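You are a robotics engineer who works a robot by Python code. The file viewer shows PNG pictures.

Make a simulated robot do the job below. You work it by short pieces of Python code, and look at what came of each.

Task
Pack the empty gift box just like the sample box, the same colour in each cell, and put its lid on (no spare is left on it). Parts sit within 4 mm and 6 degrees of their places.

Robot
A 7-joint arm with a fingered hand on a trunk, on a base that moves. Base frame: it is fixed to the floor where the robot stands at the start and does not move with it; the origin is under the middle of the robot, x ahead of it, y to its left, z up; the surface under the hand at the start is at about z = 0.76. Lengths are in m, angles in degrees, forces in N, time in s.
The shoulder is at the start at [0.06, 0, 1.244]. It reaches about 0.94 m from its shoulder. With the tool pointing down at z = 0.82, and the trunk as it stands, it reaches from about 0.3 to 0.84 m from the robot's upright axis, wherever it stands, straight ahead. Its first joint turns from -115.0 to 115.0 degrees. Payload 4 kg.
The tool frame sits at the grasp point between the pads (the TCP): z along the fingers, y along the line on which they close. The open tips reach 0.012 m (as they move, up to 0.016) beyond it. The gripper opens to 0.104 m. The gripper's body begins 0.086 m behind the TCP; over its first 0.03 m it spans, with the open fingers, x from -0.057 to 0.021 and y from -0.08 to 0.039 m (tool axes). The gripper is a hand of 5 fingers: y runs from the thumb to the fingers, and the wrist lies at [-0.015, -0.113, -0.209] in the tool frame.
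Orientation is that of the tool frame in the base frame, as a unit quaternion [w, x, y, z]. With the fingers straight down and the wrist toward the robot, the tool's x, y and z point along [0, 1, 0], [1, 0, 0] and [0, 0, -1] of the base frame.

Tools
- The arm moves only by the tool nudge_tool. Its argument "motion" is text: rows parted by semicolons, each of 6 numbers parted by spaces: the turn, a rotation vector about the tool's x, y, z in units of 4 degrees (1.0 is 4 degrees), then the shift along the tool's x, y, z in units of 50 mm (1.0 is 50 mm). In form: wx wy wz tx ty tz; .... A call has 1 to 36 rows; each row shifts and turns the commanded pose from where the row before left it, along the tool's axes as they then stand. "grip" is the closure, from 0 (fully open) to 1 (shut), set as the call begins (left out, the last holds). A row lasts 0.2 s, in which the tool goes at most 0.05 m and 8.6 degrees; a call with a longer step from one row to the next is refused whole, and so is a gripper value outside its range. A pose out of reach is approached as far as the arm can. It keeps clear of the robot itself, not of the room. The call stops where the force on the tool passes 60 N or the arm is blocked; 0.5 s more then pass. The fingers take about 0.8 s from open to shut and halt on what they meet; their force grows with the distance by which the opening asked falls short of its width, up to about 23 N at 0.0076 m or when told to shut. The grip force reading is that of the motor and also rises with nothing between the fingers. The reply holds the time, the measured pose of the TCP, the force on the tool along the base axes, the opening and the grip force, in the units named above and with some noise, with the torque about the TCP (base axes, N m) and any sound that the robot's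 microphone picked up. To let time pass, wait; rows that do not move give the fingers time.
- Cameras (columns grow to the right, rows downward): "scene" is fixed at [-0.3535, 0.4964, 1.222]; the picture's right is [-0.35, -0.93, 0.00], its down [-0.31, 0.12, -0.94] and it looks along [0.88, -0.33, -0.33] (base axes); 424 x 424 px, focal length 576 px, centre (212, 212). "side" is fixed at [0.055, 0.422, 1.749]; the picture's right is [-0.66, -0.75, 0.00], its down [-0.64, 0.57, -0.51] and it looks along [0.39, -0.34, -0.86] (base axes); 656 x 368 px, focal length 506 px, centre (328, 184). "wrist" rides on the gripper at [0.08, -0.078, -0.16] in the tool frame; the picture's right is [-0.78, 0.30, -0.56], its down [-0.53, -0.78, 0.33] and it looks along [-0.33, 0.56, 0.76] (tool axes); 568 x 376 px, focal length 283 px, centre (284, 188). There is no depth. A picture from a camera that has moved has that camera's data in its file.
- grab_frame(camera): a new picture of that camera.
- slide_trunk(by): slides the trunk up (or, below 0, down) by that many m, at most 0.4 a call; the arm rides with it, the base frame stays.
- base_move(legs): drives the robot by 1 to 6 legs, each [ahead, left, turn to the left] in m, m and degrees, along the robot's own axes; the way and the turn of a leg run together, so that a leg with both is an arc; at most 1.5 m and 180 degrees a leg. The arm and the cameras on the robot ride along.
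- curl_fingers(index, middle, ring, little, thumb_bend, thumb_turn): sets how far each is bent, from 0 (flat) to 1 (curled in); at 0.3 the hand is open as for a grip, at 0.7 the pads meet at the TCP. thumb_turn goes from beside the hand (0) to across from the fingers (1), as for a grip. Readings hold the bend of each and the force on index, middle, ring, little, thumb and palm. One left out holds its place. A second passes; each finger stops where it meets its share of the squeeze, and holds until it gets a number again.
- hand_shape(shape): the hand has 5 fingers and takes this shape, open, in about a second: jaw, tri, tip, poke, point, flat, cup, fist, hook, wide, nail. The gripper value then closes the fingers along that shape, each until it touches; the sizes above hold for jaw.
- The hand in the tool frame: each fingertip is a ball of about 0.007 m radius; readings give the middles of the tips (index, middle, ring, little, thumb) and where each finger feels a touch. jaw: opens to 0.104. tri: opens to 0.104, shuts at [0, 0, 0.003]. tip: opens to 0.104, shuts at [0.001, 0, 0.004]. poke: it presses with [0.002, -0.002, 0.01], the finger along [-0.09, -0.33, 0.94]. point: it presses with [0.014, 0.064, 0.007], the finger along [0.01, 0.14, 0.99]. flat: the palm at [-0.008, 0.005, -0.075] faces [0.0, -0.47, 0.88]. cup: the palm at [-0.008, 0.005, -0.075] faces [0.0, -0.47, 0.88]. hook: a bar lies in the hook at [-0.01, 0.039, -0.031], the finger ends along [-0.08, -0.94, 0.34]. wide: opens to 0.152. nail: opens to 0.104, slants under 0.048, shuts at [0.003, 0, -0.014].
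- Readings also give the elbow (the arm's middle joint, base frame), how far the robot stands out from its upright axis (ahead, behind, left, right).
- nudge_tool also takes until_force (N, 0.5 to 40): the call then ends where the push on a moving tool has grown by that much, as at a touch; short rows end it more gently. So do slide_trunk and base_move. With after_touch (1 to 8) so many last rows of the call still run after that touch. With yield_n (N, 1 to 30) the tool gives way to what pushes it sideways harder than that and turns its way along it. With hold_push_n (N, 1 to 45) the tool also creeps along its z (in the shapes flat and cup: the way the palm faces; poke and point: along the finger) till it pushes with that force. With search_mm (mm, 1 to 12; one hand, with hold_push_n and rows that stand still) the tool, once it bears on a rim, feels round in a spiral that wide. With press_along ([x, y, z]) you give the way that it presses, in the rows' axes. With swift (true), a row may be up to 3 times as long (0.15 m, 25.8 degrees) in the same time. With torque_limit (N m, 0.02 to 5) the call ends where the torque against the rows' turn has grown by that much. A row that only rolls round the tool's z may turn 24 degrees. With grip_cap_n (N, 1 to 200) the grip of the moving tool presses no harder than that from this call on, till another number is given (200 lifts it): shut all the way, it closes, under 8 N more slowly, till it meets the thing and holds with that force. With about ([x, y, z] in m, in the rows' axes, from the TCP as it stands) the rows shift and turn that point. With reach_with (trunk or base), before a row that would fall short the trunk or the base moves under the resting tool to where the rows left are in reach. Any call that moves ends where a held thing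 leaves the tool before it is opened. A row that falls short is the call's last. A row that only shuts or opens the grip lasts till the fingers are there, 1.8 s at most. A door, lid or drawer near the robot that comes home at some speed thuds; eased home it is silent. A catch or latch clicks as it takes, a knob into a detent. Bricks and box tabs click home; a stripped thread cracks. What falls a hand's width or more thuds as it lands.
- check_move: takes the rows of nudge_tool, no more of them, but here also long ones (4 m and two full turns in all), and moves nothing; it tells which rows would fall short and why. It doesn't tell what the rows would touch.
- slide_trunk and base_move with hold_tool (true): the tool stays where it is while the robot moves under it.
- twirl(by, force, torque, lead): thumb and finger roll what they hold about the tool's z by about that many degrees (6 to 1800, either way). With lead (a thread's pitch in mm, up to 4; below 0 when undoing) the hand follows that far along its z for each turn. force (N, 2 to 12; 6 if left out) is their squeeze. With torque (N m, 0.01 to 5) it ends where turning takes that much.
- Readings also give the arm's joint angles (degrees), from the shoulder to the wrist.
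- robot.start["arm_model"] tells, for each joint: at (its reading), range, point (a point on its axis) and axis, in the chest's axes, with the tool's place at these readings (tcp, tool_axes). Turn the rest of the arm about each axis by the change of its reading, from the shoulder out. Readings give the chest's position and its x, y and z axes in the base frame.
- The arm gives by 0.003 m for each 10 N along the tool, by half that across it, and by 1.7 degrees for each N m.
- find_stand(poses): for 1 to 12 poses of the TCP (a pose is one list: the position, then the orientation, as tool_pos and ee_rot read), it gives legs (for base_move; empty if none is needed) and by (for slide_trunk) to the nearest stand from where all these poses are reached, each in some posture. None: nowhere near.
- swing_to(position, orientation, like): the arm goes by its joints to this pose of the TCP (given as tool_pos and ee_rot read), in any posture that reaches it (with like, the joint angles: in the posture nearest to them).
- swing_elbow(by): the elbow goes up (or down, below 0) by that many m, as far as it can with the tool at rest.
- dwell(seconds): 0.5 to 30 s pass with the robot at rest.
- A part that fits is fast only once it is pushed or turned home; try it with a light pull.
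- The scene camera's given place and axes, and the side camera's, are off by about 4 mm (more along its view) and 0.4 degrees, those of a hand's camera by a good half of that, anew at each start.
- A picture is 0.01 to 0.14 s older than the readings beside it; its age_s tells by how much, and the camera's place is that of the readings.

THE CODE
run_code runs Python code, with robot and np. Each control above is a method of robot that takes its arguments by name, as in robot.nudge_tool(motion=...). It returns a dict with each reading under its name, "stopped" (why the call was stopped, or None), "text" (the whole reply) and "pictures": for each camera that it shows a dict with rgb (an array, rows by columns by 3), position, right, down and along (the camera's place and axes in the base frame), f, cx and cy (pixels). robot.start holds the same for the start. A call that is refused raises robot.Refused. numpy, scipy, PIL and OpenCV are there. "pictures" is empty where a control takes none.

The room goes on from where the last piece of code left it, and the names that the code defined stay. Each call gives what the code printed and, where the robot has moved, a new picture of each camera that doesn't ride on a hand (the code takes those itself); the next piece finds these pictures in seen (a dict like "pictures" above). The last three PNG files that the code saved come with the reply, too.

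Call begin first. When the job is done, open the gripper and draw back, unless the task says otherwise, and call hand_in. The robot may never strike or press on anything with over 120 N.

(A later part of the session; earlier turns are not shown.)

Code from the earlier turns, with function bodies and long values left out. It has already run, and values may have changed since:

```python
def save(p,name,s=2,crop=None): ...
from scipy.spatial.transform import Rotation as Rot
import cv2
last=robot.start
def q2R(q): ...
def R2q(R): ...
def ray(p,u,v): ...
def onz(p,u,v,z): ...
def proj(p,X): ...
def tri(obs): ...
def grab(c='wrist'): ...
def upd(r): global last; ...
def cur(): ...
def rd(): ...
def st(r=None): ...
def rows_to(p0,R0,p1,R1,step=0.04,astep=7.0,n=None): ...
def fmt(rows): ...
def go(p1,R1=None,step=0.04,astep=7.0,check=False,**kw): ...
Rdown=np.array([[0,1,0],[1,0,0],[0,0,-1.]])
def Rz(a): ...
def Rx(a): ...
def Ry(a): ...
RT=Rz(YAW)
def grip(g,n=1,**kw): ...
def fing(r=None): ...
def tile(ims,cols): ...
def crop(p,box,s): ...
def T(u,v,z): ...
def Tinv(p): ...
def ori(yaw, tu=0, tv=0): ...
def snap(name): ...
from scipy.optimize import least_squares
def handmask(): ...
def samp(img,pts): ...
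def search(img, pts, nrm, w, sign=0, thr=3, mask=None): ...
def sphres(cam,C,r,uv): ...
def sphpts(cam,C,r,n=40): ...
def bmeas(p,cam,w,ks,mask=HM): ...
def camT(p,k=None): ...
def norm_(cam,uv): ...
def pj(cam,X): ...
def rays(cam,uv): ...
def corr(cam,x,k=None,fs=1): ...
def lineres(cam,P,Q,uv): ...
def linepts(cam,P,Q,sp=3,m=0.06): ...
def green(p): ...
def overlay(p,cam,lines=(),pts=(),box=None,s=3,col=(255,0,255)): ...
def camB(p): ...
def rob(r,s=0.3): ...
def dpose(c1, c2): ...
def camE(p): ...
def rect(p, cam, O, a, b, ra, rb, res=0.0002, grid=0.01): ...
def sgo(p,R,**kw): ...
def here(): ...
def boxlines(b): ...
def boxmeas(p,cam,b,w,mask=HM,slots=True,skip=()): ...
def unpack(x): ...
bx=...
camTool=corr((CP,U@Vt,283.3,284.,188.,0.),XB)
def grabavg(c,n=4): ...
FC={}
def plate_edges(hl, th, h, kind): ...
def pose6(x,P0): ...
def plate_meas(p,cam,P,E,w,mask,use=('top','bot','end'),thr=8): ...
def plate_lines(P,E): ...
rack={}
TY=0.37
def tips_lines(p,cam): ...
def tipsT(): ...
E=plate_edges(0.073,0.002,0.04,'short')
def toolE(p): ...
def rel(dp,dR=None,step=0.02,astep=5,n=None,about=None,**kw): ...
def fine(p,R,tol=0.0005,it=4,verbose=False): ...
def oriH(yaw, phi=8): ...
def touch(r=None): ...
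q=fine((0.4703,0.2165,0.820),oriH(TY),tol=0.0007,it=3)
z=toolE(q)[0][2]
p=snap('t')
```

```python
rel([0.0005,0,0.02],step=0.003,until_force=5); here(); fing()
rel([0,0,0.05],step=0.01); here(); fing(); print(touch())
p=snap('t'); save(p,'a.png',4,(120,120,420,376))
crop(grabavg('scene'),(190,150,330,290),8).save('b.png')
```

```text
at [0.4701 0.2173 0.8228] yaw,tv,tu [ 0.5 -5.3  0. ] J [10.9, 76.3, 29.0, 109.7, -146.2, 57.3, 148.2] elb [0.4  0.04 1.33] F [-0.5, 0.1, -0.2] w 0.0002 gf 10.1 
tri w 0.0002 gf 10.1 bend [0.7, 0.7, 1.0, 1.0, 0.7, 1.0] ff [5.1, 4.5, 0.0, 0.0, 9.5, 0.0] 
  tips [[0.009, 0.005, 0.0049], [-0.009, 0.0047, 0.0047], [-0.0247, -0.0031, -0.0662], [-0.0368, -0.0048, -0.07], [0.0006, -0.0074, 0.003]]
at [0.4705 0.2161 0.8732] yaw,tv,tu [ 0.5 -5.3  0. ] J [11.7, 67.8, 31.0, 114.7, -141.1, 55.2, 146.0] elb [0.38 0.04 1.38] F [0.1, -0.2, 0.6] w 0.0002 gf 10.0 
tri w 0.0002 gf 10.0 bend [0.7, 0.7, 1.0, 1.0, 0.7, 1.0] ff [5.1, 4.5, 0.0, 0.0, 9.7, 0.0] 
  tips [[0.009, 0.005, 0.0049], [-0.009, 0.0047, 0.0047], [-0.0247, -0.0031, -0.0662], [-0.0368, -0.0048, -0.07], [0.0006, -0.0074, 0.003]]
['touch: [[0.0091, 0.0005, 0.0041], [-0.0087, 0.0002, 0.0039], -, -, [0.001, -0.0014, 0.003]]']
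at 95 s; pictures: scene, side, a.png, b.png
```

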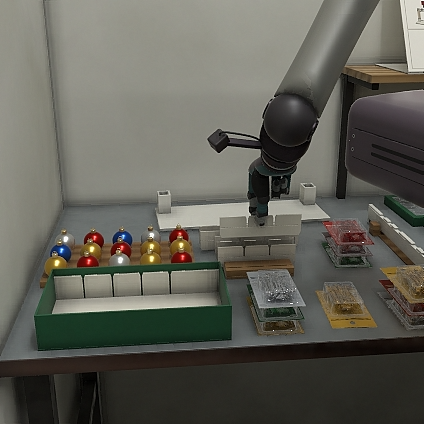

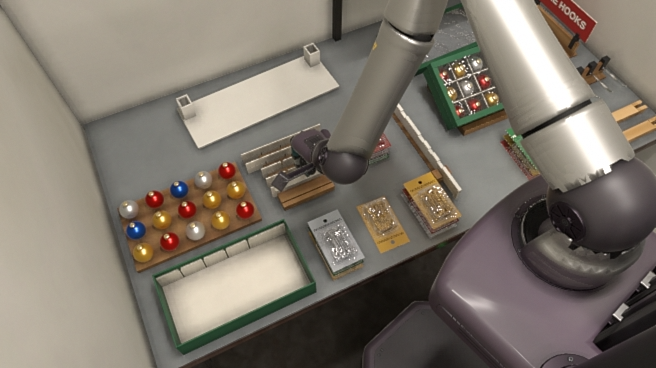

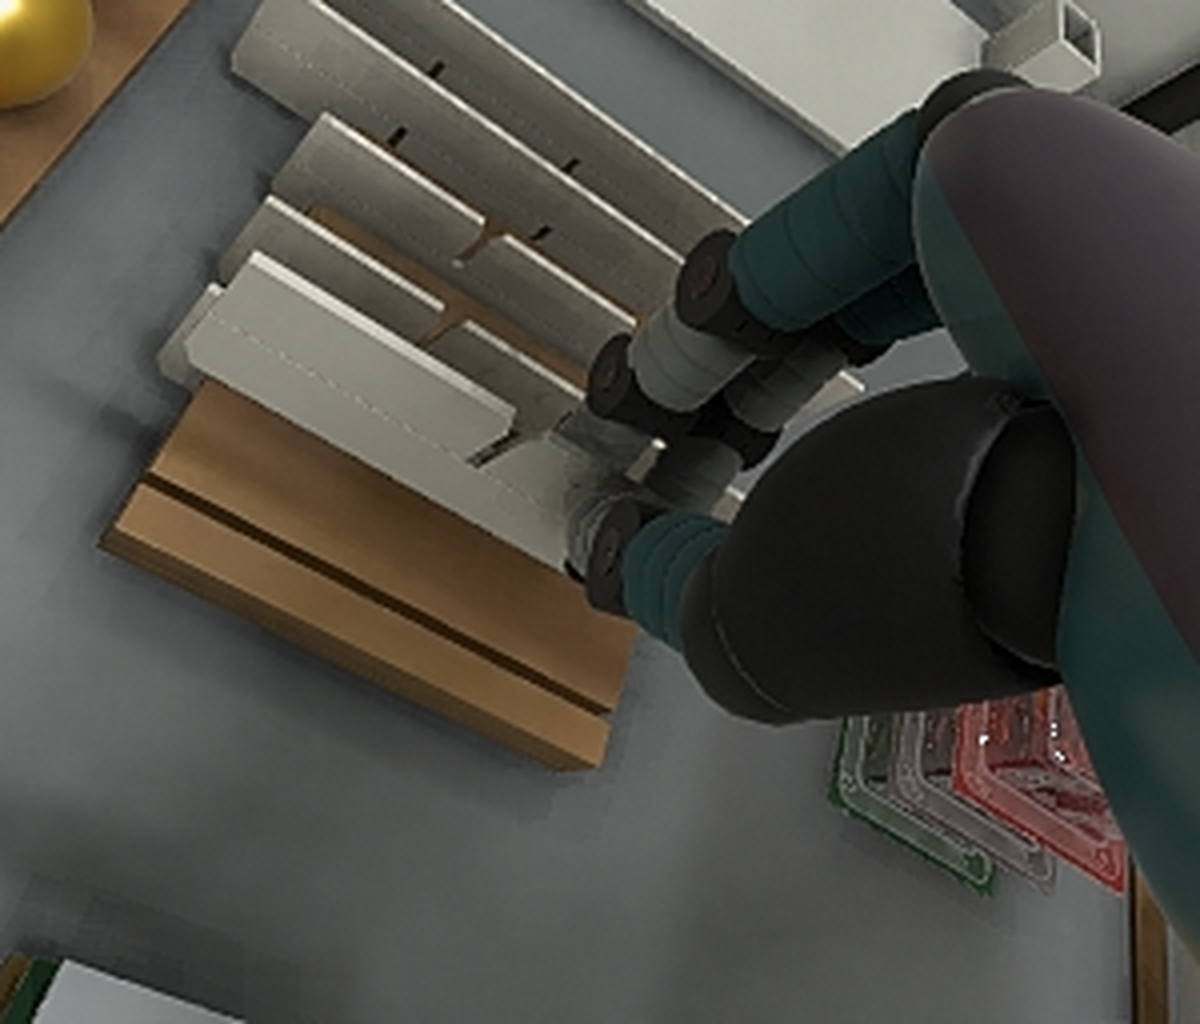

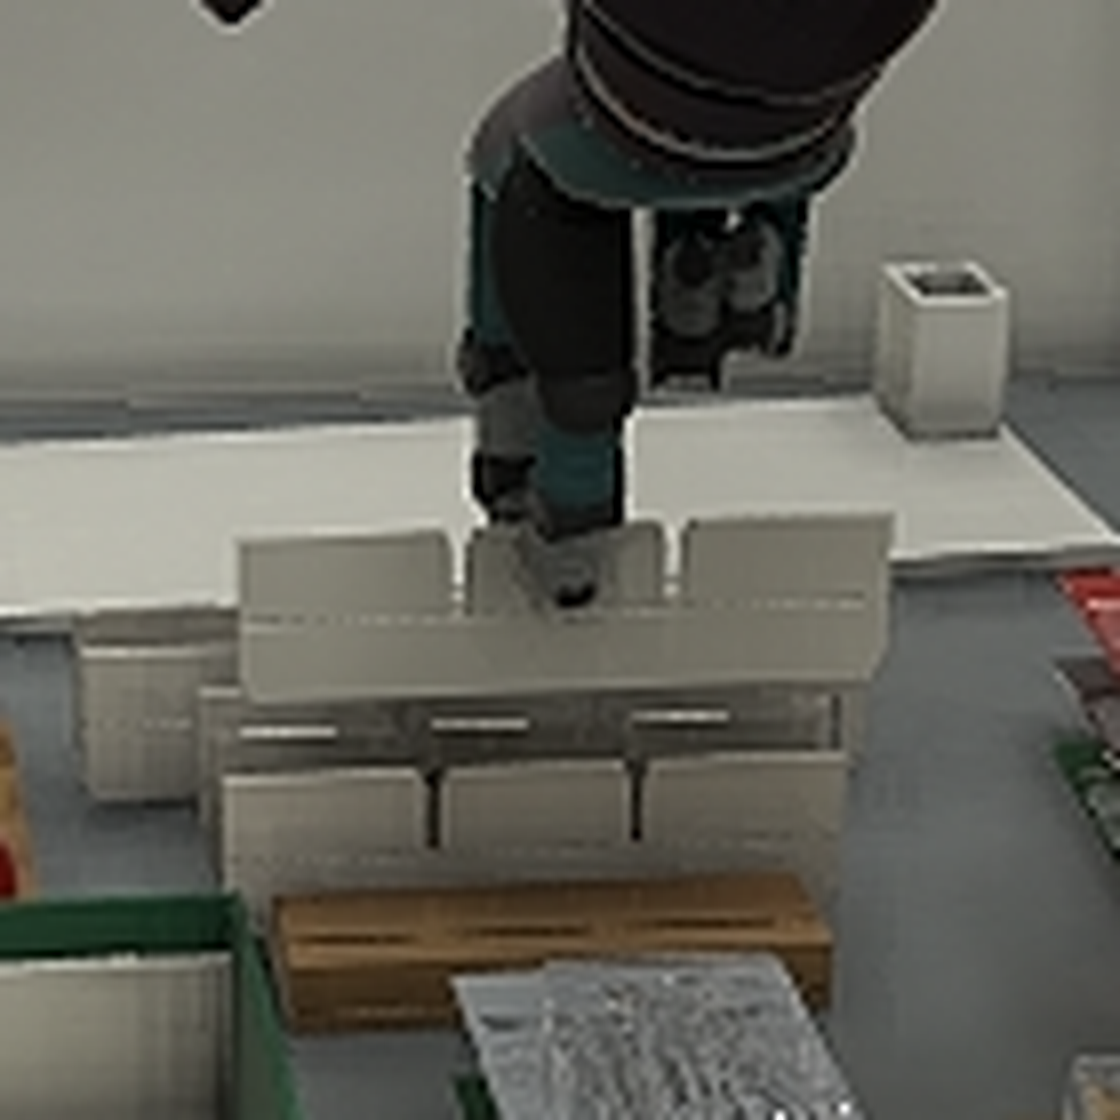

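```python
def mkmask(poly,d=5):
    m=np.zeros((376,568),np.uint8); cv2.fillPoly(m,[np.array(poly)],1); return cv2.dilate(m,np.ones((d,d),np.uint8))>0
HM2=mkmask([(259,250),(256,226),(266,208),(289,184),(349,145),(366,135),(420,155),(480,205),(530,250),(568,258),(568,376),(400,376),(385,293),(315,302),(291,294),(271,275),(260,265)])
def multi(name):
    p=snap(name); p['scene']=grabavg('scene',3); p['side']=grabavg('side',3); return p
def compose(A,B): return A[0]+A[1]@B[0],A[1]@B[1]
def inv(A): return -A[1].T@A[0],A[1].T
def fixmask(cam,Tp,shape):
    # hide the hand in a fixed camera
    m=np.zeros(shape[:2],np.uint8)
    pts=[[x,y,z] for x in(-.02,.02) for y in(-.02,.02) for z in (.012,)]+[[x,y,z] for x in(-.06,.025) for y in(-.06,.05) for z in (-.03,-.13)]
    h=cv2.convexHull(pj(cam,Tp[0]+np.array(pts)@Tp[1].T).astype(np.int32)); cv2.fillPoly(m,[h],1); return m>0
def inhand(ps,H0,E,ws=(3,2,1.3),fixed=('scene','side'),sig=(0.002,0.03),show=True):
    x=np.zeros(6+6*len(ps))
    Ts=[toolE(p) for p in ps]
    def Tk(x,k): return pose6(x[6+6*k:12+6*k],Ts[k])
    for w in ws:
        H=pose6(x,H0); Ms=[]
        for k,p in enumerate(ps):
            Ms.append((k,'w',plate_meas(p,camTool,H,E,w,HM2,('top','bot','end','slot'),6)))
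            for c in fixed:
                Ms.append((k,c,plate_meas(p[c],FC[c],compose(Tk(x,k),H),E,min(w,1.5),fixmask(FC[c],Ts[k],p[c]['rgb'].shape),('top','bot','end'),10)))
        def f(x):
            H=pose6(x,H0); out=[x[:3]/sig[0],x[3:6]/sig[1]]
            for k,c,M in Ms:
                cam=camTool if c=='w' else FC[c]; Ls=plate_lines(H if c=='w' else compose(Tk(x,k),H),E)
                out+=[rob(lineres(cam,*Ls[i],uv))/(0.6 if c=='w' else 1.0) for i,uv in M]
            for k in range(len(ps)): out+=[x[6+6*k:9+6*k]/0.0006,x[9+6*k:12+6*k]/0.0015]
            return np.concatenate(out)
        s=least_squares(f,x,x_scale='jac'); x=s.x
    H=pose6(x,H0); sd=np.sqrt(np.diag(np.linalg.inv(s.jac.T@s.jac)))[:6]
    print('in hand',H[0]*1000,'change',(x[:3]*1000).round(2),np.degrees(x[3:6]).round(2),'sd',(sd[:3]*1000).round(2),np.degrees(sd[3:]).round(2))
    if show:
        ims=[]
        for k,c,M in Ms:
            p=ps[k]; cam=camTool if c=='w' else FC[c]; P=H if c=='w' else compose(Tk(x,k),H); Ls=plate_lines(P,E)
            cc_=pj(cam,P[0]-P[1][:,2]*0.02); hw=60
            if c=='w': cc_=cc_-[45,20]; hw=100
            box=tuple(int(t) for t in (cc_[0]-hw,cc_[1]-hw,cc_[0]+hw,cc_[1]+hw))
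            ims.append(overlay(p if c=='w' else p[c],cam,[Ls[i] for i,_ in M],[],box,260/hw))
        tile(ims,1+len(fixed)).save('a.png')
    return H
H0=compose(inv((np.array([0.471,0.2164,0.8033]),RT.T@oriH(0.5,5.3))),(rack[0][0]+[-0.001,0,-0.0005],rack[0][1]))
print(H0)
sgo((0.42,0.22,0.89),oriH(TY,5.3)); m1=multi('m1')
sgo((0.36,0.40,0.89),oriH(TY+60,5.3)); sgo((0.3356,0.50,0.885),oriH(TY+90,5.3)); here(); m2=multi('m2')
ES=plate_edges(0.073,0.002,0.04,'short'); EL=plate_edges(0.099,0.002,0.04,'long')
H=inhand([m1,m2],H0,ES)
```

```text
(array([-0.0001, -0.0002, -0.0031]), array([[ 1.    ,  0.0017,  0.0009],
       [ 0.0016, -0.9955,  0.0945],
       [ 0.0011, -0.0945, -0.9955]]))
at [0.3371 0.4992 0.8852] yaw,tv,tu [90.7  0.3  5.5] J [-3.8, 74.7, 41.2, 92.4, -158.8, 3.4, 92.8] elb [0.37 0.13 1.34] F [1.5, -0.2, 0.3] w 0.0002 gf 10.0 
in hand [-0.1626 -1.2641 -3.6577] change [-0.03 -1.03 -0.58] [-2.64 -0.38 -0.  ] sd [0.13 0.39 0.72] [0.22 0.39 0.23]
at 102 s; pictures: scene, side, a.png
```

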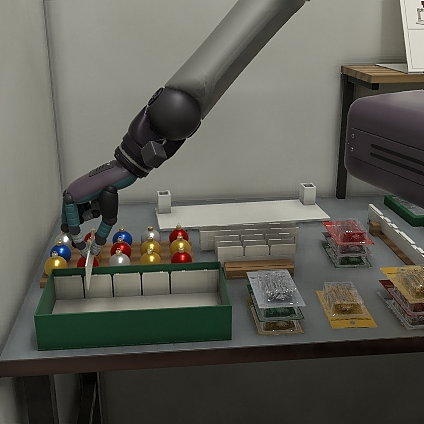

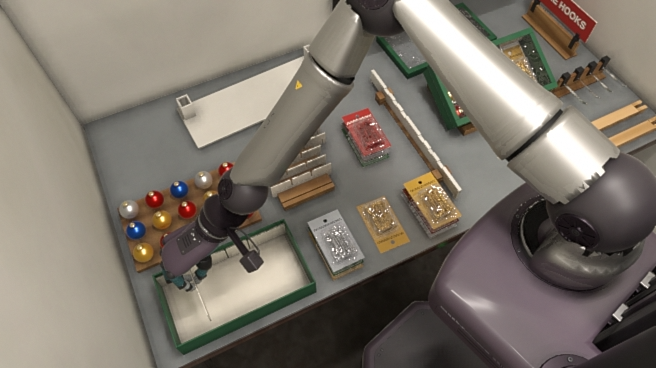

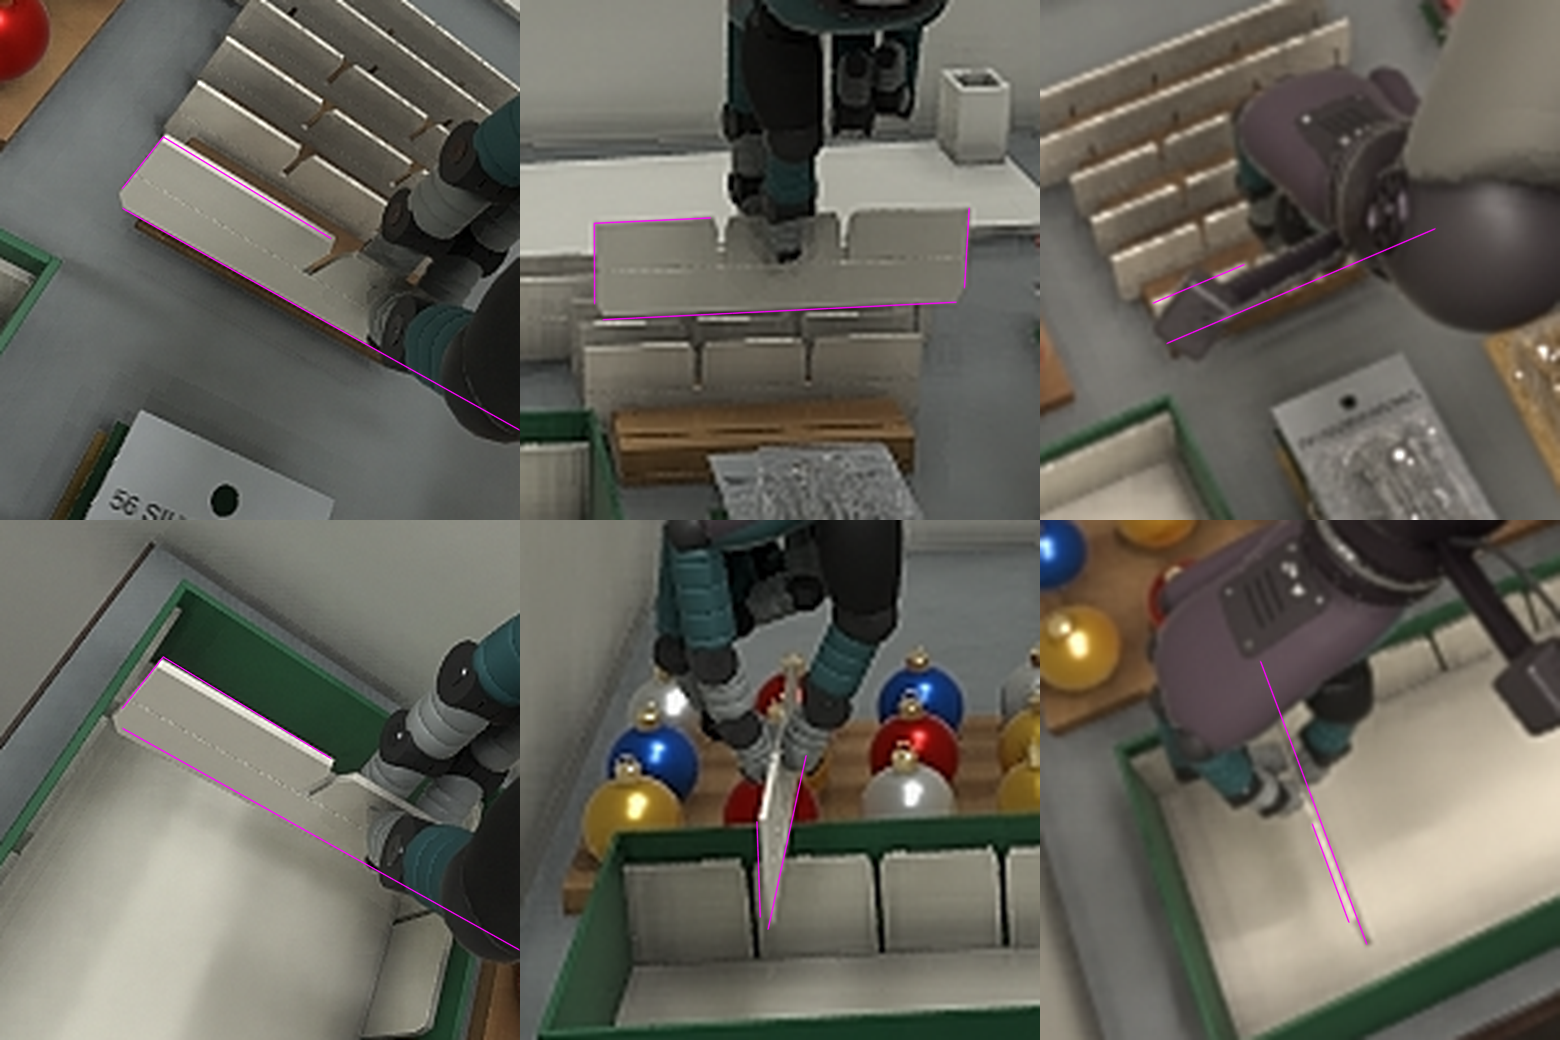

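```python
import inspect
_pm=plate_meas
def plate_meas(p,*a,**k):
    if p.get('skip'): return []
    return _pm(p,*a,**k)
m1['side']['skip']=True
H=inhand([m1,m2],H0,ES,show=False); print(H)
def partmask(H,hl,h=0.04,base=None,d=7):
    pts=np.array([[x,y,z] for x in(-hl,hl) for y in(-.001,.001) for z in(0,-h)])@H[1].T+H[0]
    m=np.zeros((376,568),np.uint8); cv2.fillPoly(m,[cv2.convexHull(pj(camTool,pts).astype(np.int32))],1)
    return (cv2.dilate(m,np.ones((d,d),np.uint8))>0)|(HM2 if base is None else base)
def boxcam(p,mask,slots=True,skip=(),ws=(3,2,1.3),sig=(0.0008,0.0015),verbose=True):
    c0=camE(p); d=np.zeros(6); L=boxlines(bx)
    for w in ws:
        mb=boxmeas(p,corr(c0,d),bx,w,mask,slots,skip)
        def f(x):
            cam=corr(c0,x)
            return np.concatenate([rob(lineres(cam,L[k][0],L[k][1],uv))/0.8 for k,uv in mb]+[x[:3]/sig[0],x[3:]/sig[1]])
        s=least_squares(f,d,x_scale='jac'); d=s.x
    p['cam']=corr(c0,d); p['mb']=mb
    if verbose: print('  boxcam',(c0[1]@d[:3]*1000).round(2),np.degrees(c0[1]@d[3:]).round(2),'res %.2f'%(0.8*np.median(np.abs(s.fun))),len(s.fun))
    return p['cam']
def BX(x,y,z): return np.array([bx[0],bx[1],0])+Rz(bx[2])@np.array([x,y,z])
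def servo(H,target,mask,it=4,tol=0.0004,atol=0.2,**kw):
    for i in range(it):
        p=snap('t'); boxcam(p,mask,**kw); Tp=toolE(p); P=compose(Tp,H)
        e=target[0]-P[0]; dR=target[1]@P[1].T; a=np.degrees(Rot.from_matrix(dR).as_rotvec())
        print('part err',(e*1000).round(2),a.round(2))
        if (np.abs(e[:2]).max()<tol and abs(e[2])<0.001 and np.abs(a).max()<atol) or i==it-1: break
        T1=compose(target,inv(H)); rel(T1[0]-Tp[0],T1[1]@Tp[1].T,step=0.01,astep=2)
    return p,P
def showpart(p,P,E,fn='a.png',box=(60,60,400,376),s=4):
    L=boxlines(bx)
    im=overlay(p,p['cam'],[L[k][:2] for k in L if k[0] in('sl','lu','ou','ov')]+plate_lines(P,E),[],box,s); im.save(fn)
PM=partmask(H,0.073)
tgt=lambda i,z:(BX(0,bx[10]-0.048*i,z),Rz(bx[2]+180))
print(compose(toolE(m2),H))
p,P=servo(H,tgt(0,0.865),PM); here()
showpart(p,P,ES)
```

```text
in hand [-0.1718 -1.1716 -3.5003] change [-0.04 -0.93 -0.42] [-2.61 -0.38 -0.01] sd [0.13 0.4  0.76] [0.23 0.39 0.23]
(array([-0.0002, -0.0012, -0.0035]), array([[ 1.    ,  0.002 ,  0.0077],
       [ 0.0016, -0.9988,  0.0492],
       [ 0.0077, -0.0492, -0.9988]]))
(array([0.3365, 0.4977, 0.8882]), array([[-1.    ,  0.0095, -0.0029],
       [-0.0094, -0.9988, -0.0473],
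       [-0.0034, -0.0472,  0.9989]]))
  boxcam [-0.29  0.23 -0.43] [0.   0.01 0.02] res 0.10 120
part err [ -1.02  25.37 -22.77] [-2.71  0.15 -0.19]
  boxcam [-0.33  0.28  0.45] [ 0.02  0.02 -0.  ] res 0.12 122
part err [-0.32 -1.    0.45] [0.05 0.28 0.08]
  boxcam [0.14 0.3  0.51] [ 0.02 -0.01  0.01] res 0.13 121
part err [ 0.49 -0.23 -0.57] [ 0.16 -0.23  0.14]
  boxcam [0.3  0.25 0.2 ] [ 0.01 -0.02  0.03] res 0.13 119
part err [-0.1   0.8   0.35] [0.26 0.17 0.13]
at [0.3346 0.5239 0.8608] yaw,tv,tu [90.3  0.4  2.6] J [-12.3, 75.5, 35.1, 85.5, -154.0, 0.8, 94.5] elb [0.36 0.17 1.34] F [-0.4, -0.5, 0.3] w 0.0002 gf 9.6
at 106 s; pictures: scene, side, a.png
```

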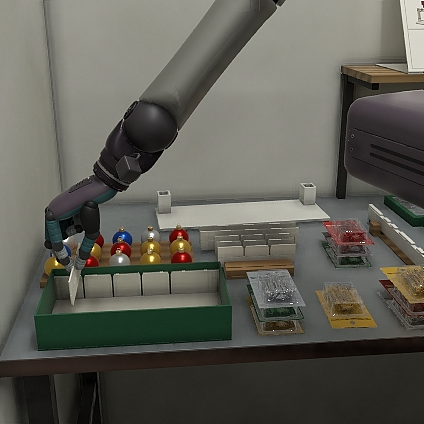

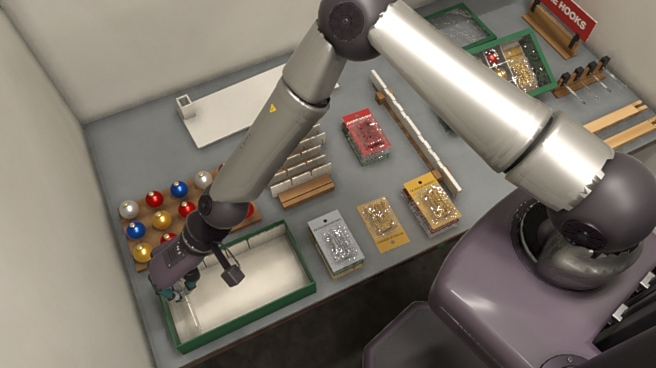

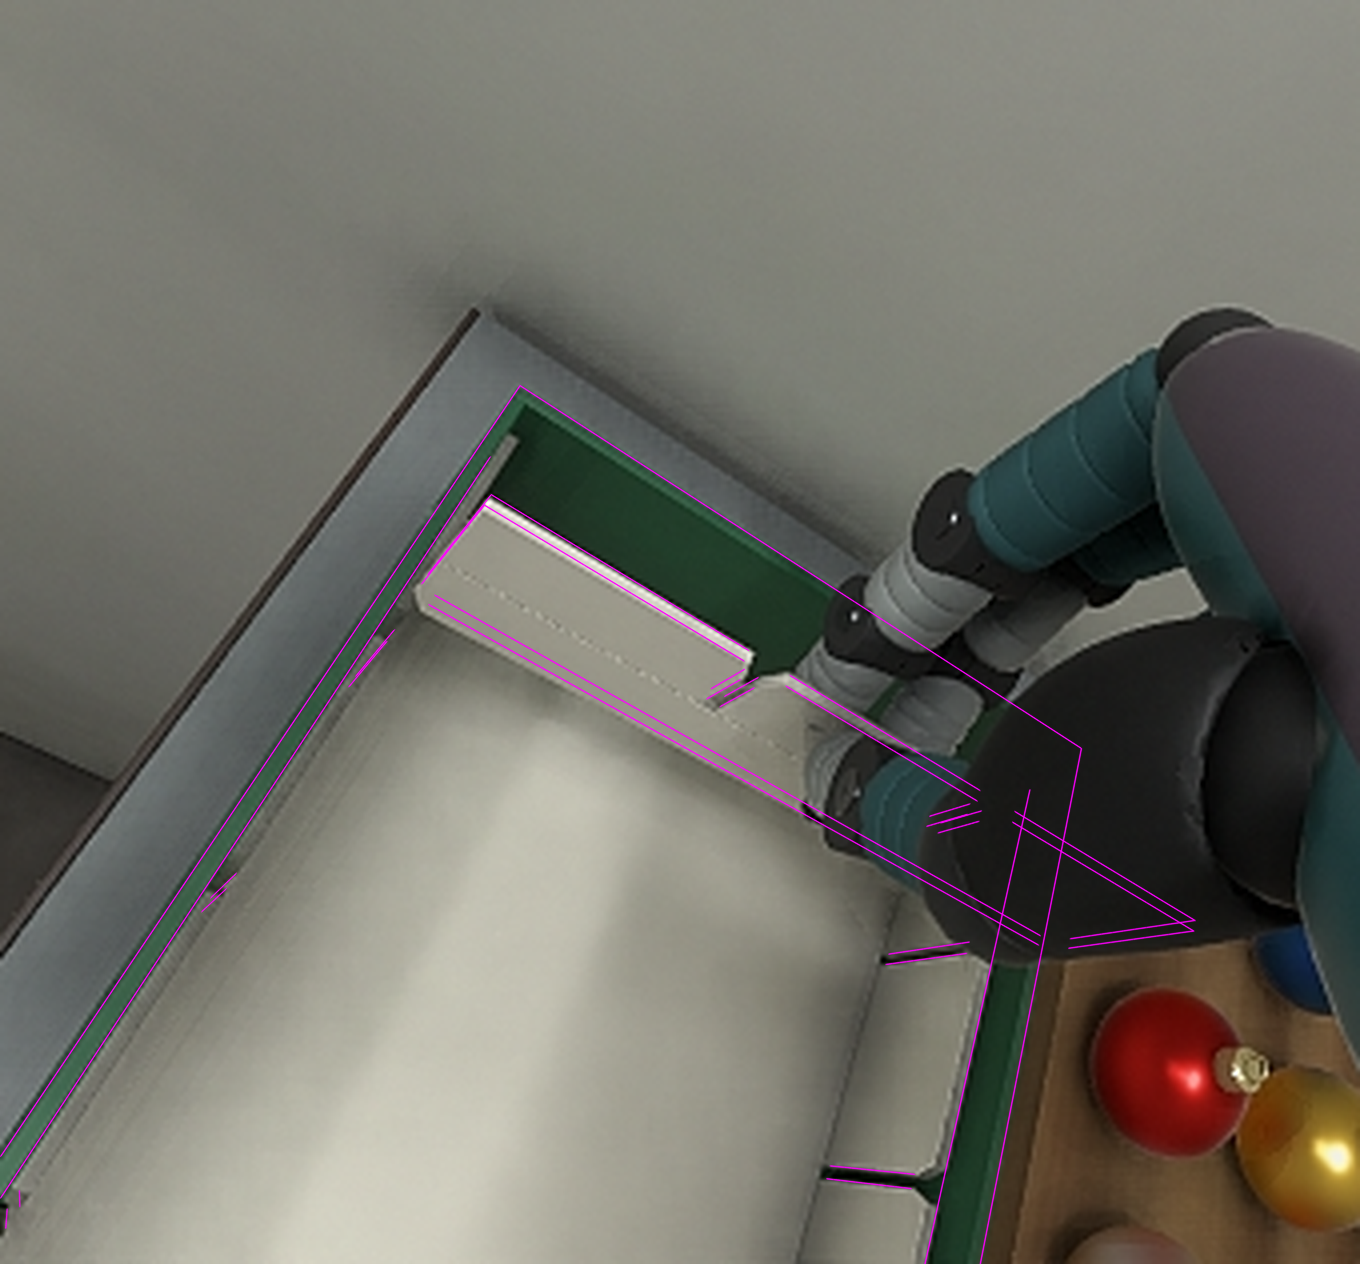

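```python
m3=multi('m3'); boxcam(m3,PM); boxcam(m2,PM)
def inhand2(ps,H0,kind,dims,ws=(3,2,1.3),fixed=('scene','side'),sig=(0.002,0.03),dsig=(0.001,0.0005,0.002),show=True):
    x=np.zeros(9+6*len(ps)); dims=np.array(dims)
    Ts=[toolE(p) for p in ps]
    def Tk(x,k): return pose6(x[6+6*k:12+6*k],Ts[k])
    for w in ws:
        H=pose6(x,H0); Ms=[]; E=plate_edges(*(dims+x[-3:]),kind)
        for k,p in enumerate(ps):
            Ms.append((k,'w',plate_meas(p,camTool,H,E,w,HM2,('top','bot','end','slot'),6)))
            for c in fixed:
                Ms.append((k,c,plate_meas(p[c],FC[c],compose(Tk(x,k),H),E,min(w,1.5),fixmask(FC[c],Ts[k],p[c]['rgb'].shape),('top','bot','end'),10)))
        def f(x):
            H=pose6(x,H0); out=[x[:3]/sig[0],x[3:6]/sig[1],x[-3:]/dsig]; E=plate_edges(*(dims+x[-3:]),kind)
            for k,c,M in Ms:
                cam=camTool if c=='w' else FC[c]; Ls=plate_lines(H if c=='w' else compose(Tk(x,k),H),E)
                out+=[rob(lineres(cam,*Ls[i],uv))/(0.6 if c=='w' else 1.0) for i,uv in M]
            for k in range(len(ps)): out+=[x[6+6*k:9+6*k]/0.0005,x[9+6*k:12+6*k]/0.0012]
            return np.concatenate(out)
        s=least_squares(f,x,x_scale='jac'); x=s.x
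    H=pose6(x,H0); sd=np.sqrt(np.diag(np.linalg.inv(s.jac.T@s.jac)))[:6]; E=plate_edges(*(dims+x[-3:]),kind)
    print('in hand',H[0]*1000,'change',(x[:3]*1000).round(2),np.degrees(x[3:6]).round(2),'sd',(sd[:3]*1000).round(2),np.degrees(sd[3:]).round(2),'dims',(dims+x[-3:])*1000)
    ims=[]
    for k,c,M in Ms:
        p=ps[k]; cam=camTool if c=='w' else FC[c]; P=H if c=='w' else compose(Tk(x,k),H); Ls=plate_lines(P,E)
        if show>1: print(k,c,[(E[i][4],len(uv),round(float(np.median(lineres(cam,*Ls[i],uv))),2)) for i,uv in M])
        cc_=pj(cam,P[0]-P[1][:,2]*0.02); hw=52
        if c=='w': cc_=cc_-[50,25]; hw=65 if kind=='short' else 90
        box=tuple(int(t) for t in (cc_[0]-hw,cc_[1]-hw,cc_[0]+hw,cc_[1]+hw))
        ims.append(overlay(p if c=='w' else p[c],cam,[Ls[i] for i,_ in M],[],box,260/hw))
    if show: tile(ims,1+len(fixed)).save('a.png')
    return H
H2=inhand2([m1,m2,m3],H0,'short',(0.073,0.002,0.041),ws=(4,3,2,1.3),show=2)
```

```text
boxcam [0.26 0.25 0.22] [ 0.01 -0.02  0.03] res 0.12 120
  boxcam [-0.3   0.24 -0.4 ] [0.   0.02 0.03] res 0.08 119
in hand [-2.2177 -0.8403 -3.9733] change [-2.08 -0.6  -0.9 ] [-2.06  0.4  -1.62] sd [0.31 0.39 0.7 ] [0.67 0.36 0.18] dims [75.0919  2.6904 39.6913]
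0 w [('bot', 26, 0.61), ('slot', 4, -0.08), ('top', 16, -0.76), ('end', 12, -0.44), ('slot', 5, 0.84)]
0 scene [('bot', 39, -0.01), ('top', 13, -0.26), ('end', 9, -0.46)]
0 side []
1 w [('bot', 44, -0.22), ('slot', 4, -0.37), ('top', 39, 0.07), ('end', 12, 0.2)]
1 scene [('bot', 14, -0.05), ('end', 10, -0.22)]
1 side [('bot', 13, 0.62), ('top', 8, -0.15)]
2 w [('bot', 48, -0.07), ('slot', 4, -0.34), ('top', 39, 0.03), ('end', 12, 0.13)]
2 scene [('bot', 15, 0.16), ('end', 10, -0.19)]
2 side [('bot', 11, -0.21), ('top', 12, 0.01)]
at 107 s; pictures: scene, side, a.png
```

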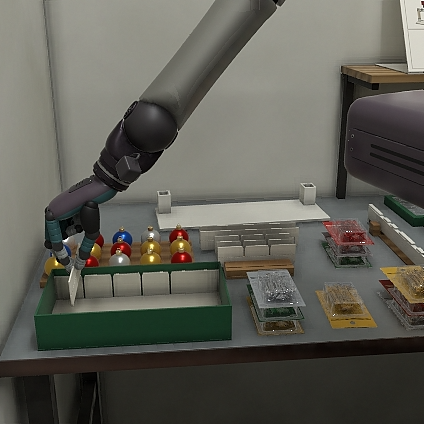

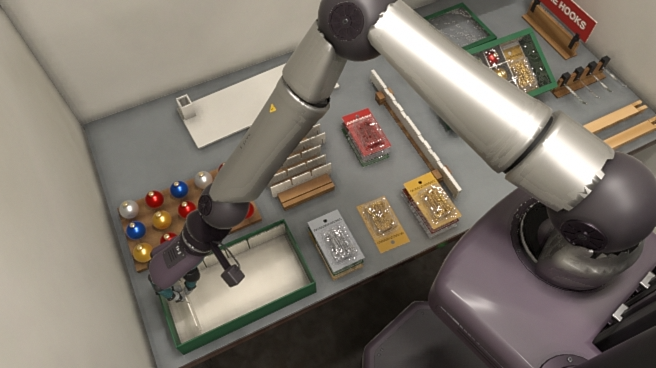

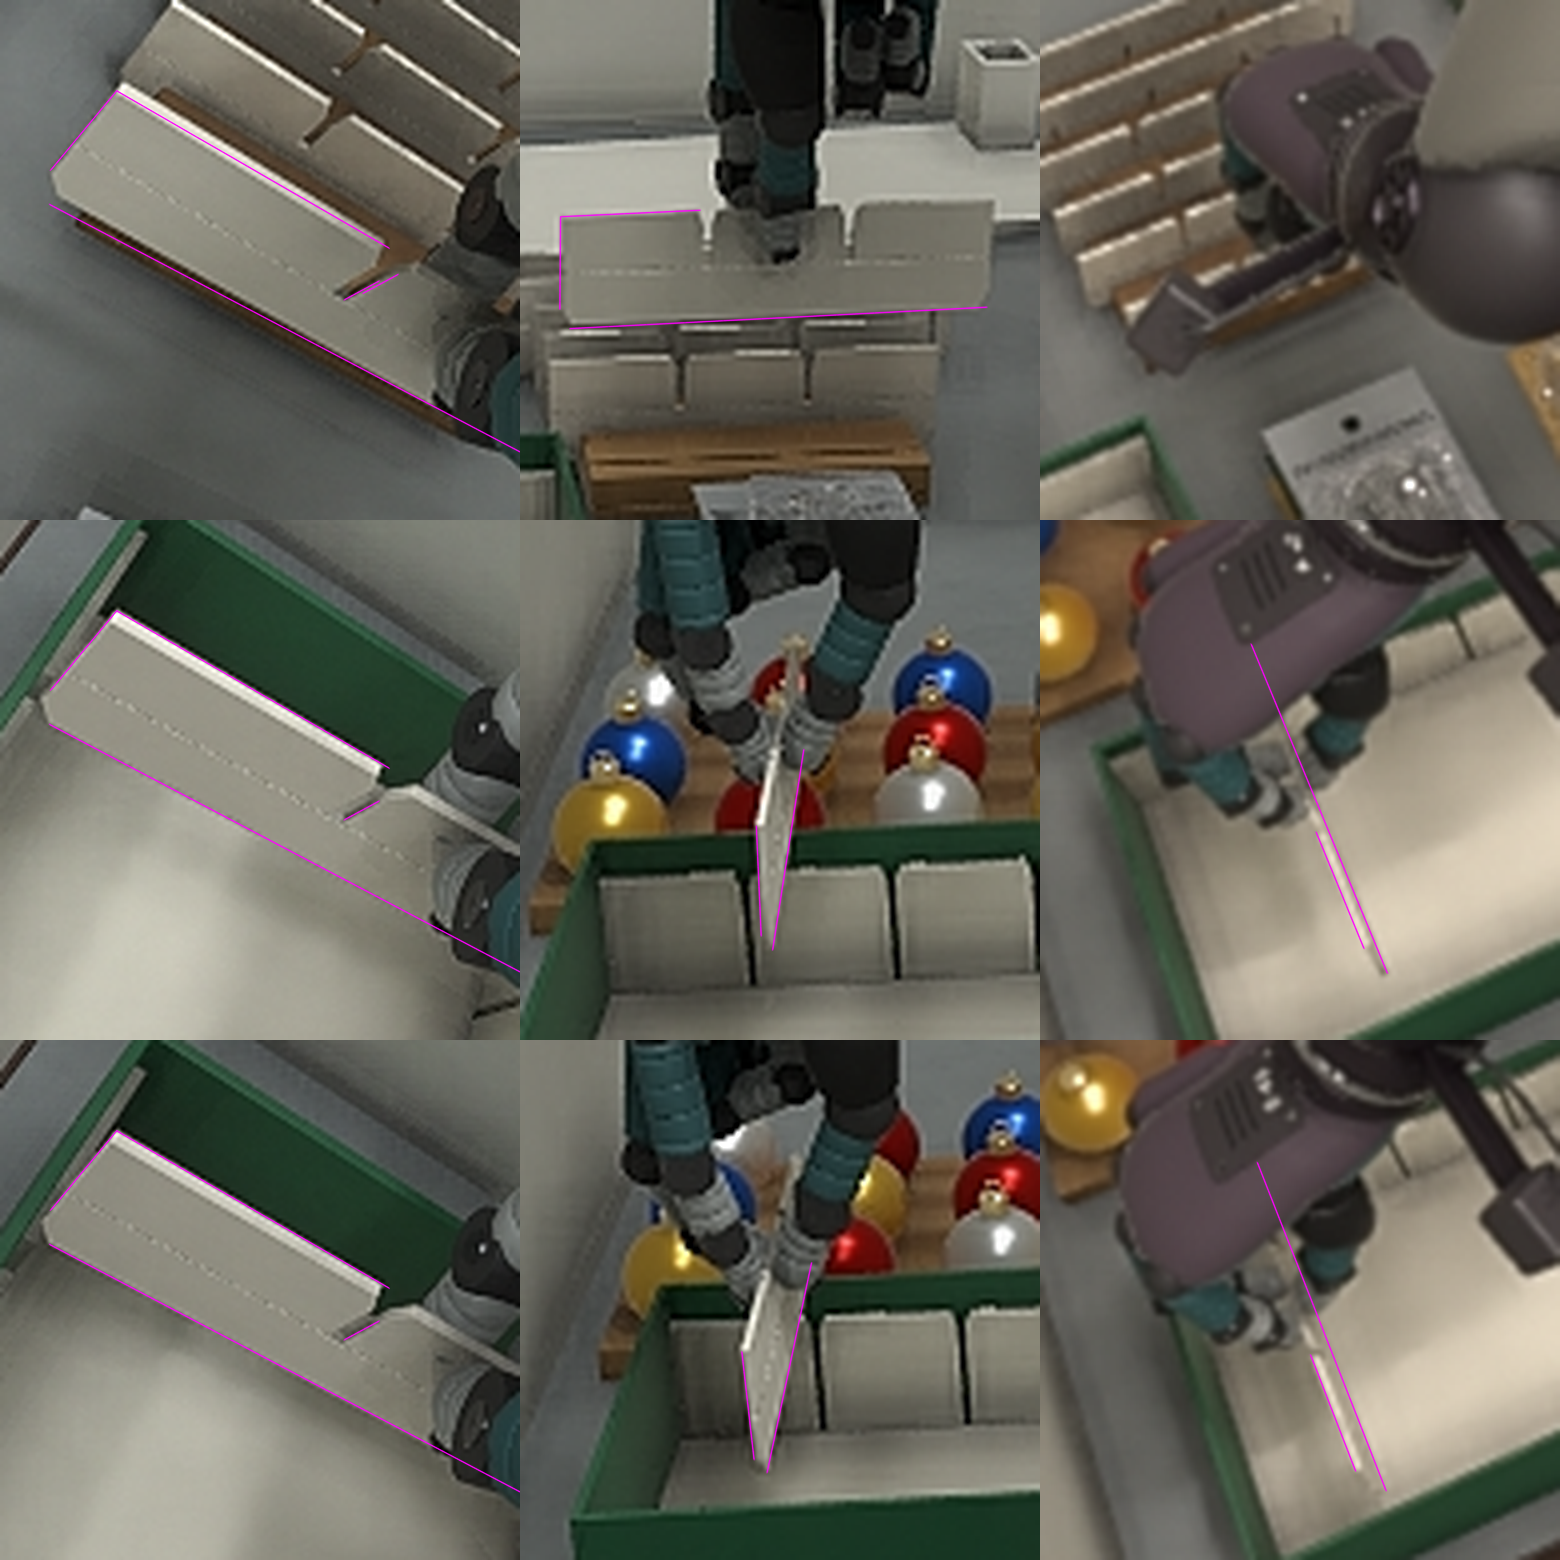

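```python
fing(); print(touch())
H2=inhand2([m2,m3],H0,'short',(0.073,0.002,0.040),ws=(4,3,2,1.3),show=2,dsig=(1e-5,2e-4,2e-4),sig=(0.001,0.04))
print(H2); print(compose(toolE(m3),H2),tgt(0,0.865))
```

```text
tri w 0.0002 gf 9.0 bend [0.7, 0.7, 1.0, 1.0, 0.7, 1.0] ff [5.4, 4.2, 0.0, 0.0, 9.7, 0.1] 
  tips [[0.009, 0.0034, 0.0041], [-0.009, 0.0047, 0.0047], [-0.0247, -0.0031, -0.0662], [-0.0368, -0.0048, -0.07], [0.0006, -0.0074, 0.003]]
['touch: [[0.009, -0.0001, 0.0041], [-0.0102, -0.0004, 0.0043], -, -, [0.0019, -0.002, 0.0029]]']
in hand [-0.1181 -0.5672 -3.6896] change [ 0.02 -0.33 -0.61] [-1.17  0.89 -1.64] sd [0.12 0.28 0.58] [0.31 0.41 0.19] dims [73.0001  1.9886 39.9858]
0 w [('bot', 45, -0.08), ('top', 37, 0.02), ('end', 13, 0.06)]
0 scene [('bot', 14, -0.07), ('end', 11, -0.06)]
0 side [('bot', 13, 0.54), ('top', 5, 0.03)]
1 w [('bot', 48, 0.02), ('slot', 5, -0.14), ('top', 37, -0.01), ('end', 13, -0.03)]
1 scene [('bot', 15, 0.19), ('end', 11, -0.05)]
1 side [('bot', 11, -0.23), ('top', 11, 0.01)]
(array([-0.0001, -0.0006, -0.0037]), array([[ 0.9995, -0.0282, -0.0122],
       [-0.0272, -0.9969,  0.0744],
       [-0.0142, -0.074 , -0.9972]]))
(array([0.3351, 0.5231, 0.8649]), array([[-0.9993,  0.0346,  0.0166],
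       [-0.034 , -0.999 ,  0.0298],
       [ 0.0176,  0.0292,  0.9994]])) (array([0.335 , 0.5233, 0.865 ]), array([[-1.    ,  0.0065,  0.    ],
       [-0.0065, -1.    ,  0.    ],
       [ 0.    ,  0.    ,  1.    ]]))
at 107 s; pictures: a.png
```

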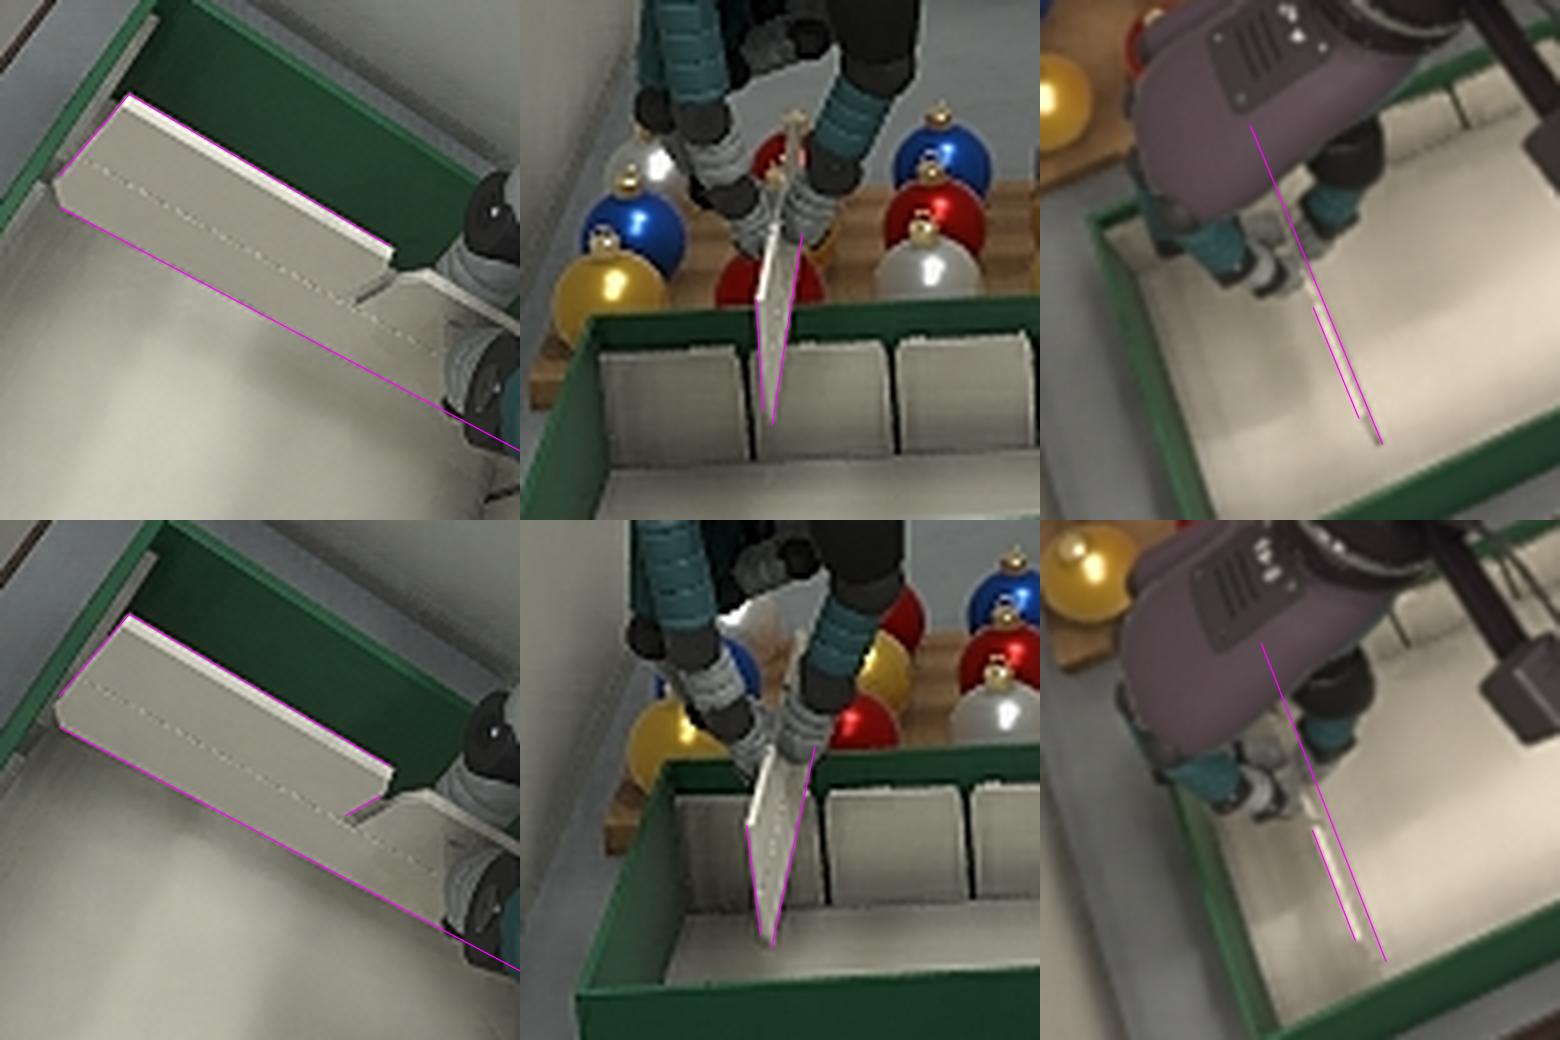

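```python
H=H2; PM=partmask(H,0.073)
p,P=servo(H,tgt(0,0.861),PM,it=3,tol=0.0006,atol=0.3)
rel([0,0,0.8485-P[0][2]],step=0.003,until_force=2); here()
m4=multi('m4'); boxcam(m4,PM)
H=inhand2([m4],H,'short',(0.073,0.002,0.040),ws=(3,2,1.3),show=2,dsig=(1e-5,1e-5,1e-5),sig=(0.0005,0.02))
def perr(P,tg):
    e=tg[0]-P[0]; a=np.degrees(Rot.from_matrix(tg[1]@P[1].T).as_rotvec()); print('part at',P[0],'err',(e*1000).round(2),a.round(2))
perr(compose(toolE(m4),H),tgt(0,0.8485))
```

```text
boxcam [0.26 0.24 0.21] [ 0.01 -0.02  0.03] res 0.12 120
part err [-0.04  0.16 -3.93] [ 1.7  -0.98 -1.59]
  boxcam [0.41 0.15 0.28] [ 0.   -0.03  0.02] res 0.11 120
part err [-0.28  0.08 -0.11] [-0.2   0.08 -0.25]
at [0.3344 0.5234 0.845 ] yaw,tv,tu [89.1 -0.9  4.5] J [-7.6, 82.0, 41.9, 85.3, -141.7, 6.9, 74.3] elb [0.38 0.15 1.3 ] F [-1.0, 0.3, -0.9] w 0.0002 gf 10.5 
  boxcam [ 0.16 -0.09 -0.34] [-0.01 -0.01  0.02] res 0.12 115
in hand [-0.0433 -0.569  -3.704 ] change [ 0.07 -0.   -0.01] [-0.07 -0.17 -0.03] sd [0.14 0.22 0.41] [0.17 0.48 0.24] dims [73.      1.9999 40.    ]
0 w [('bot', 48, -0.02), ('slot', 4, 0.0), ('top', 37, 0.0), ('end', 13, -0.03)]
0 scene [('bot', 15, 0.11), ('end', 8, -0.05)]
0 side [('bot', 7, -0.37), ('top', 11, -0.02)]
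part at [0.3349 0.5234 0.8485] err [ 0.09 -0.09  0.01] [-0.26  0.31 -0.3 ]
at 111 s; pictures: scene, side, a.png
```

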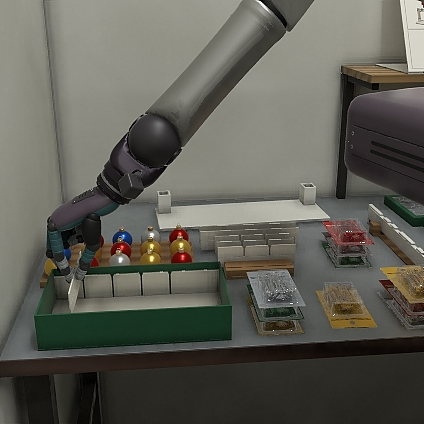

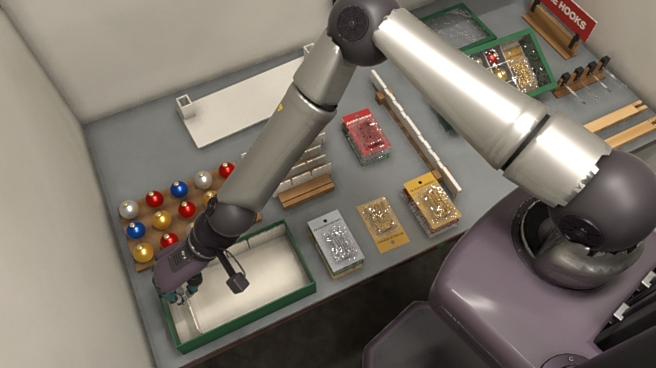

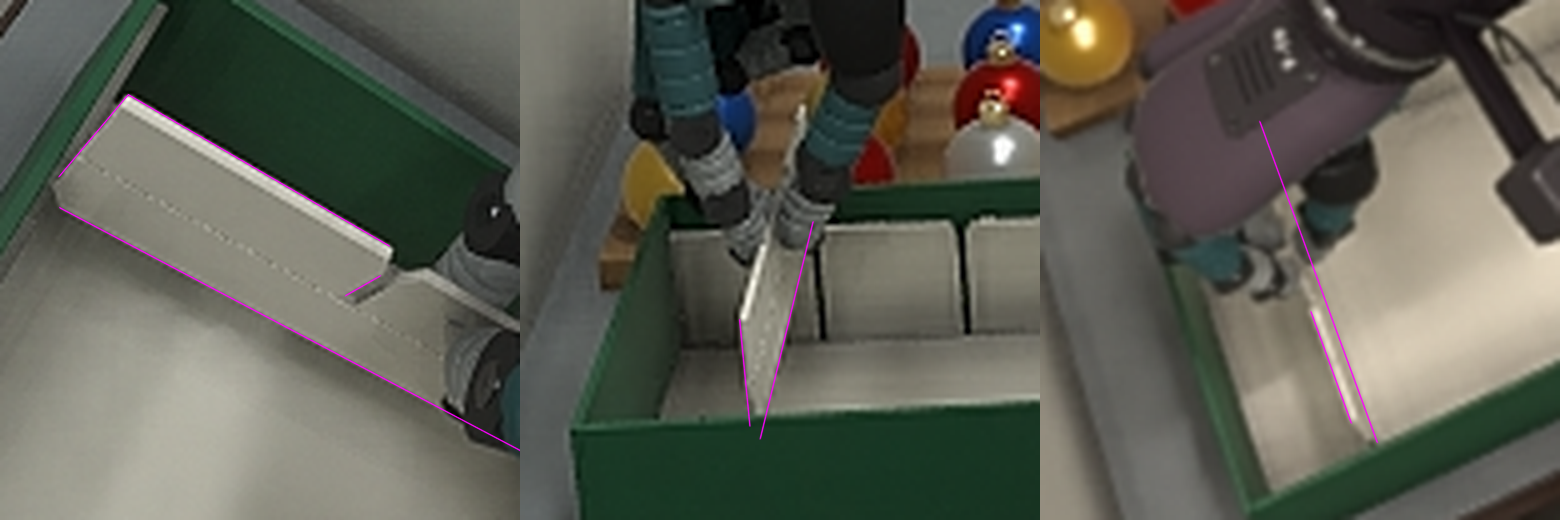

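```python
rel([0,0,-0.02],step=0.003,until_force=3); here()
p=snap('t'); boxcam(p,PM); perr(compose(toolE(p),H),tgt(0,0.8285)); print(last['text'].split('\n')[4])
if not last['stopped']:
    r=rel([0,0,-0.028],step=0.003,until_force=4); here(); print(touch(r))
p=snap('t'); boxcam(p,PM); P=compose(toolE(p),H); perr(P,tgt(0,0.804)); print(last['text'].split('\n')[4]); fing()
showpart(p,P,ES)
```

```text
at [0.3356 0.5234 0.8253] yaw,tv,tu [89.1 -0.9  4.5] J [-7.2, 85.4, 42.7, 83.3, -142.9, 7.4, 72.9] elb [0.38 0.15 1.28] F [0.0, 0.5, -0.2] w 0.0002 gf 9.5 
  boxcam [ 0.37 -0.13 -0.14] [-0.03 -0.03  0.03] res 0.15 130
part at [0.3354 0.5236 0.8288] err [-0.42 -0.29 -0.26] [-0.24  0.36 -0.25]
mean force: [-0.14, -0.27, 0.48]
STOPPED stopped in row 10: the force on the tool changed by as much as was asked; the commanded pose now lies on the row's line, as far along as the tool got
at [0.3359 0.524  0.7994] yaw,tv,tu [89.1 -0.9  4.5] J [-7.1, 89.9, 43.4, 80.1, -144.2, 7.6, 70.9] elb [0.38 0.15 1.25] F [-0.2, -0.3, 1.7] w 0.0002 gf 9.2 stopped in row 10: the force on the tool changed by as much as was asked; the commanded pose now lies on the row's line, as far along as the tool got
['touch: [[0.0091, -0.0007, 0.0038], [-0.0086, -0.0003, 0.0041], -, -, [-0.0001, -0.0026, 0.0034]]']
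  boxcam [-0.56  0.48 -0.66] [-0.01  0.02  0.05] res 0.10 130
part at [0.3355 0.5238 0.8026] err [-0.51 -0.54  1.42] [-0.23  0.28 -0.26]
mean force: [-0.3, -0.18, 1.35]
tri w 0.0002 gf 10.0 bend [0.7, 0.7, 1.0, 1.0, 0.7, 1.0] ff [5.8, 4.6, 0.1, 0.0, 10.8, 0.0] 
  tips [[0.0093, 0.005, 0.0033], [-0.009, 0.0047, 0.0047], [-0.0247, -0.0031, -0.0662], [-0.0368, -0.0048, -0.07], [0.0006, -0.0074, 0.003]]
at 117 s; pictures: scene, side, a.png
```

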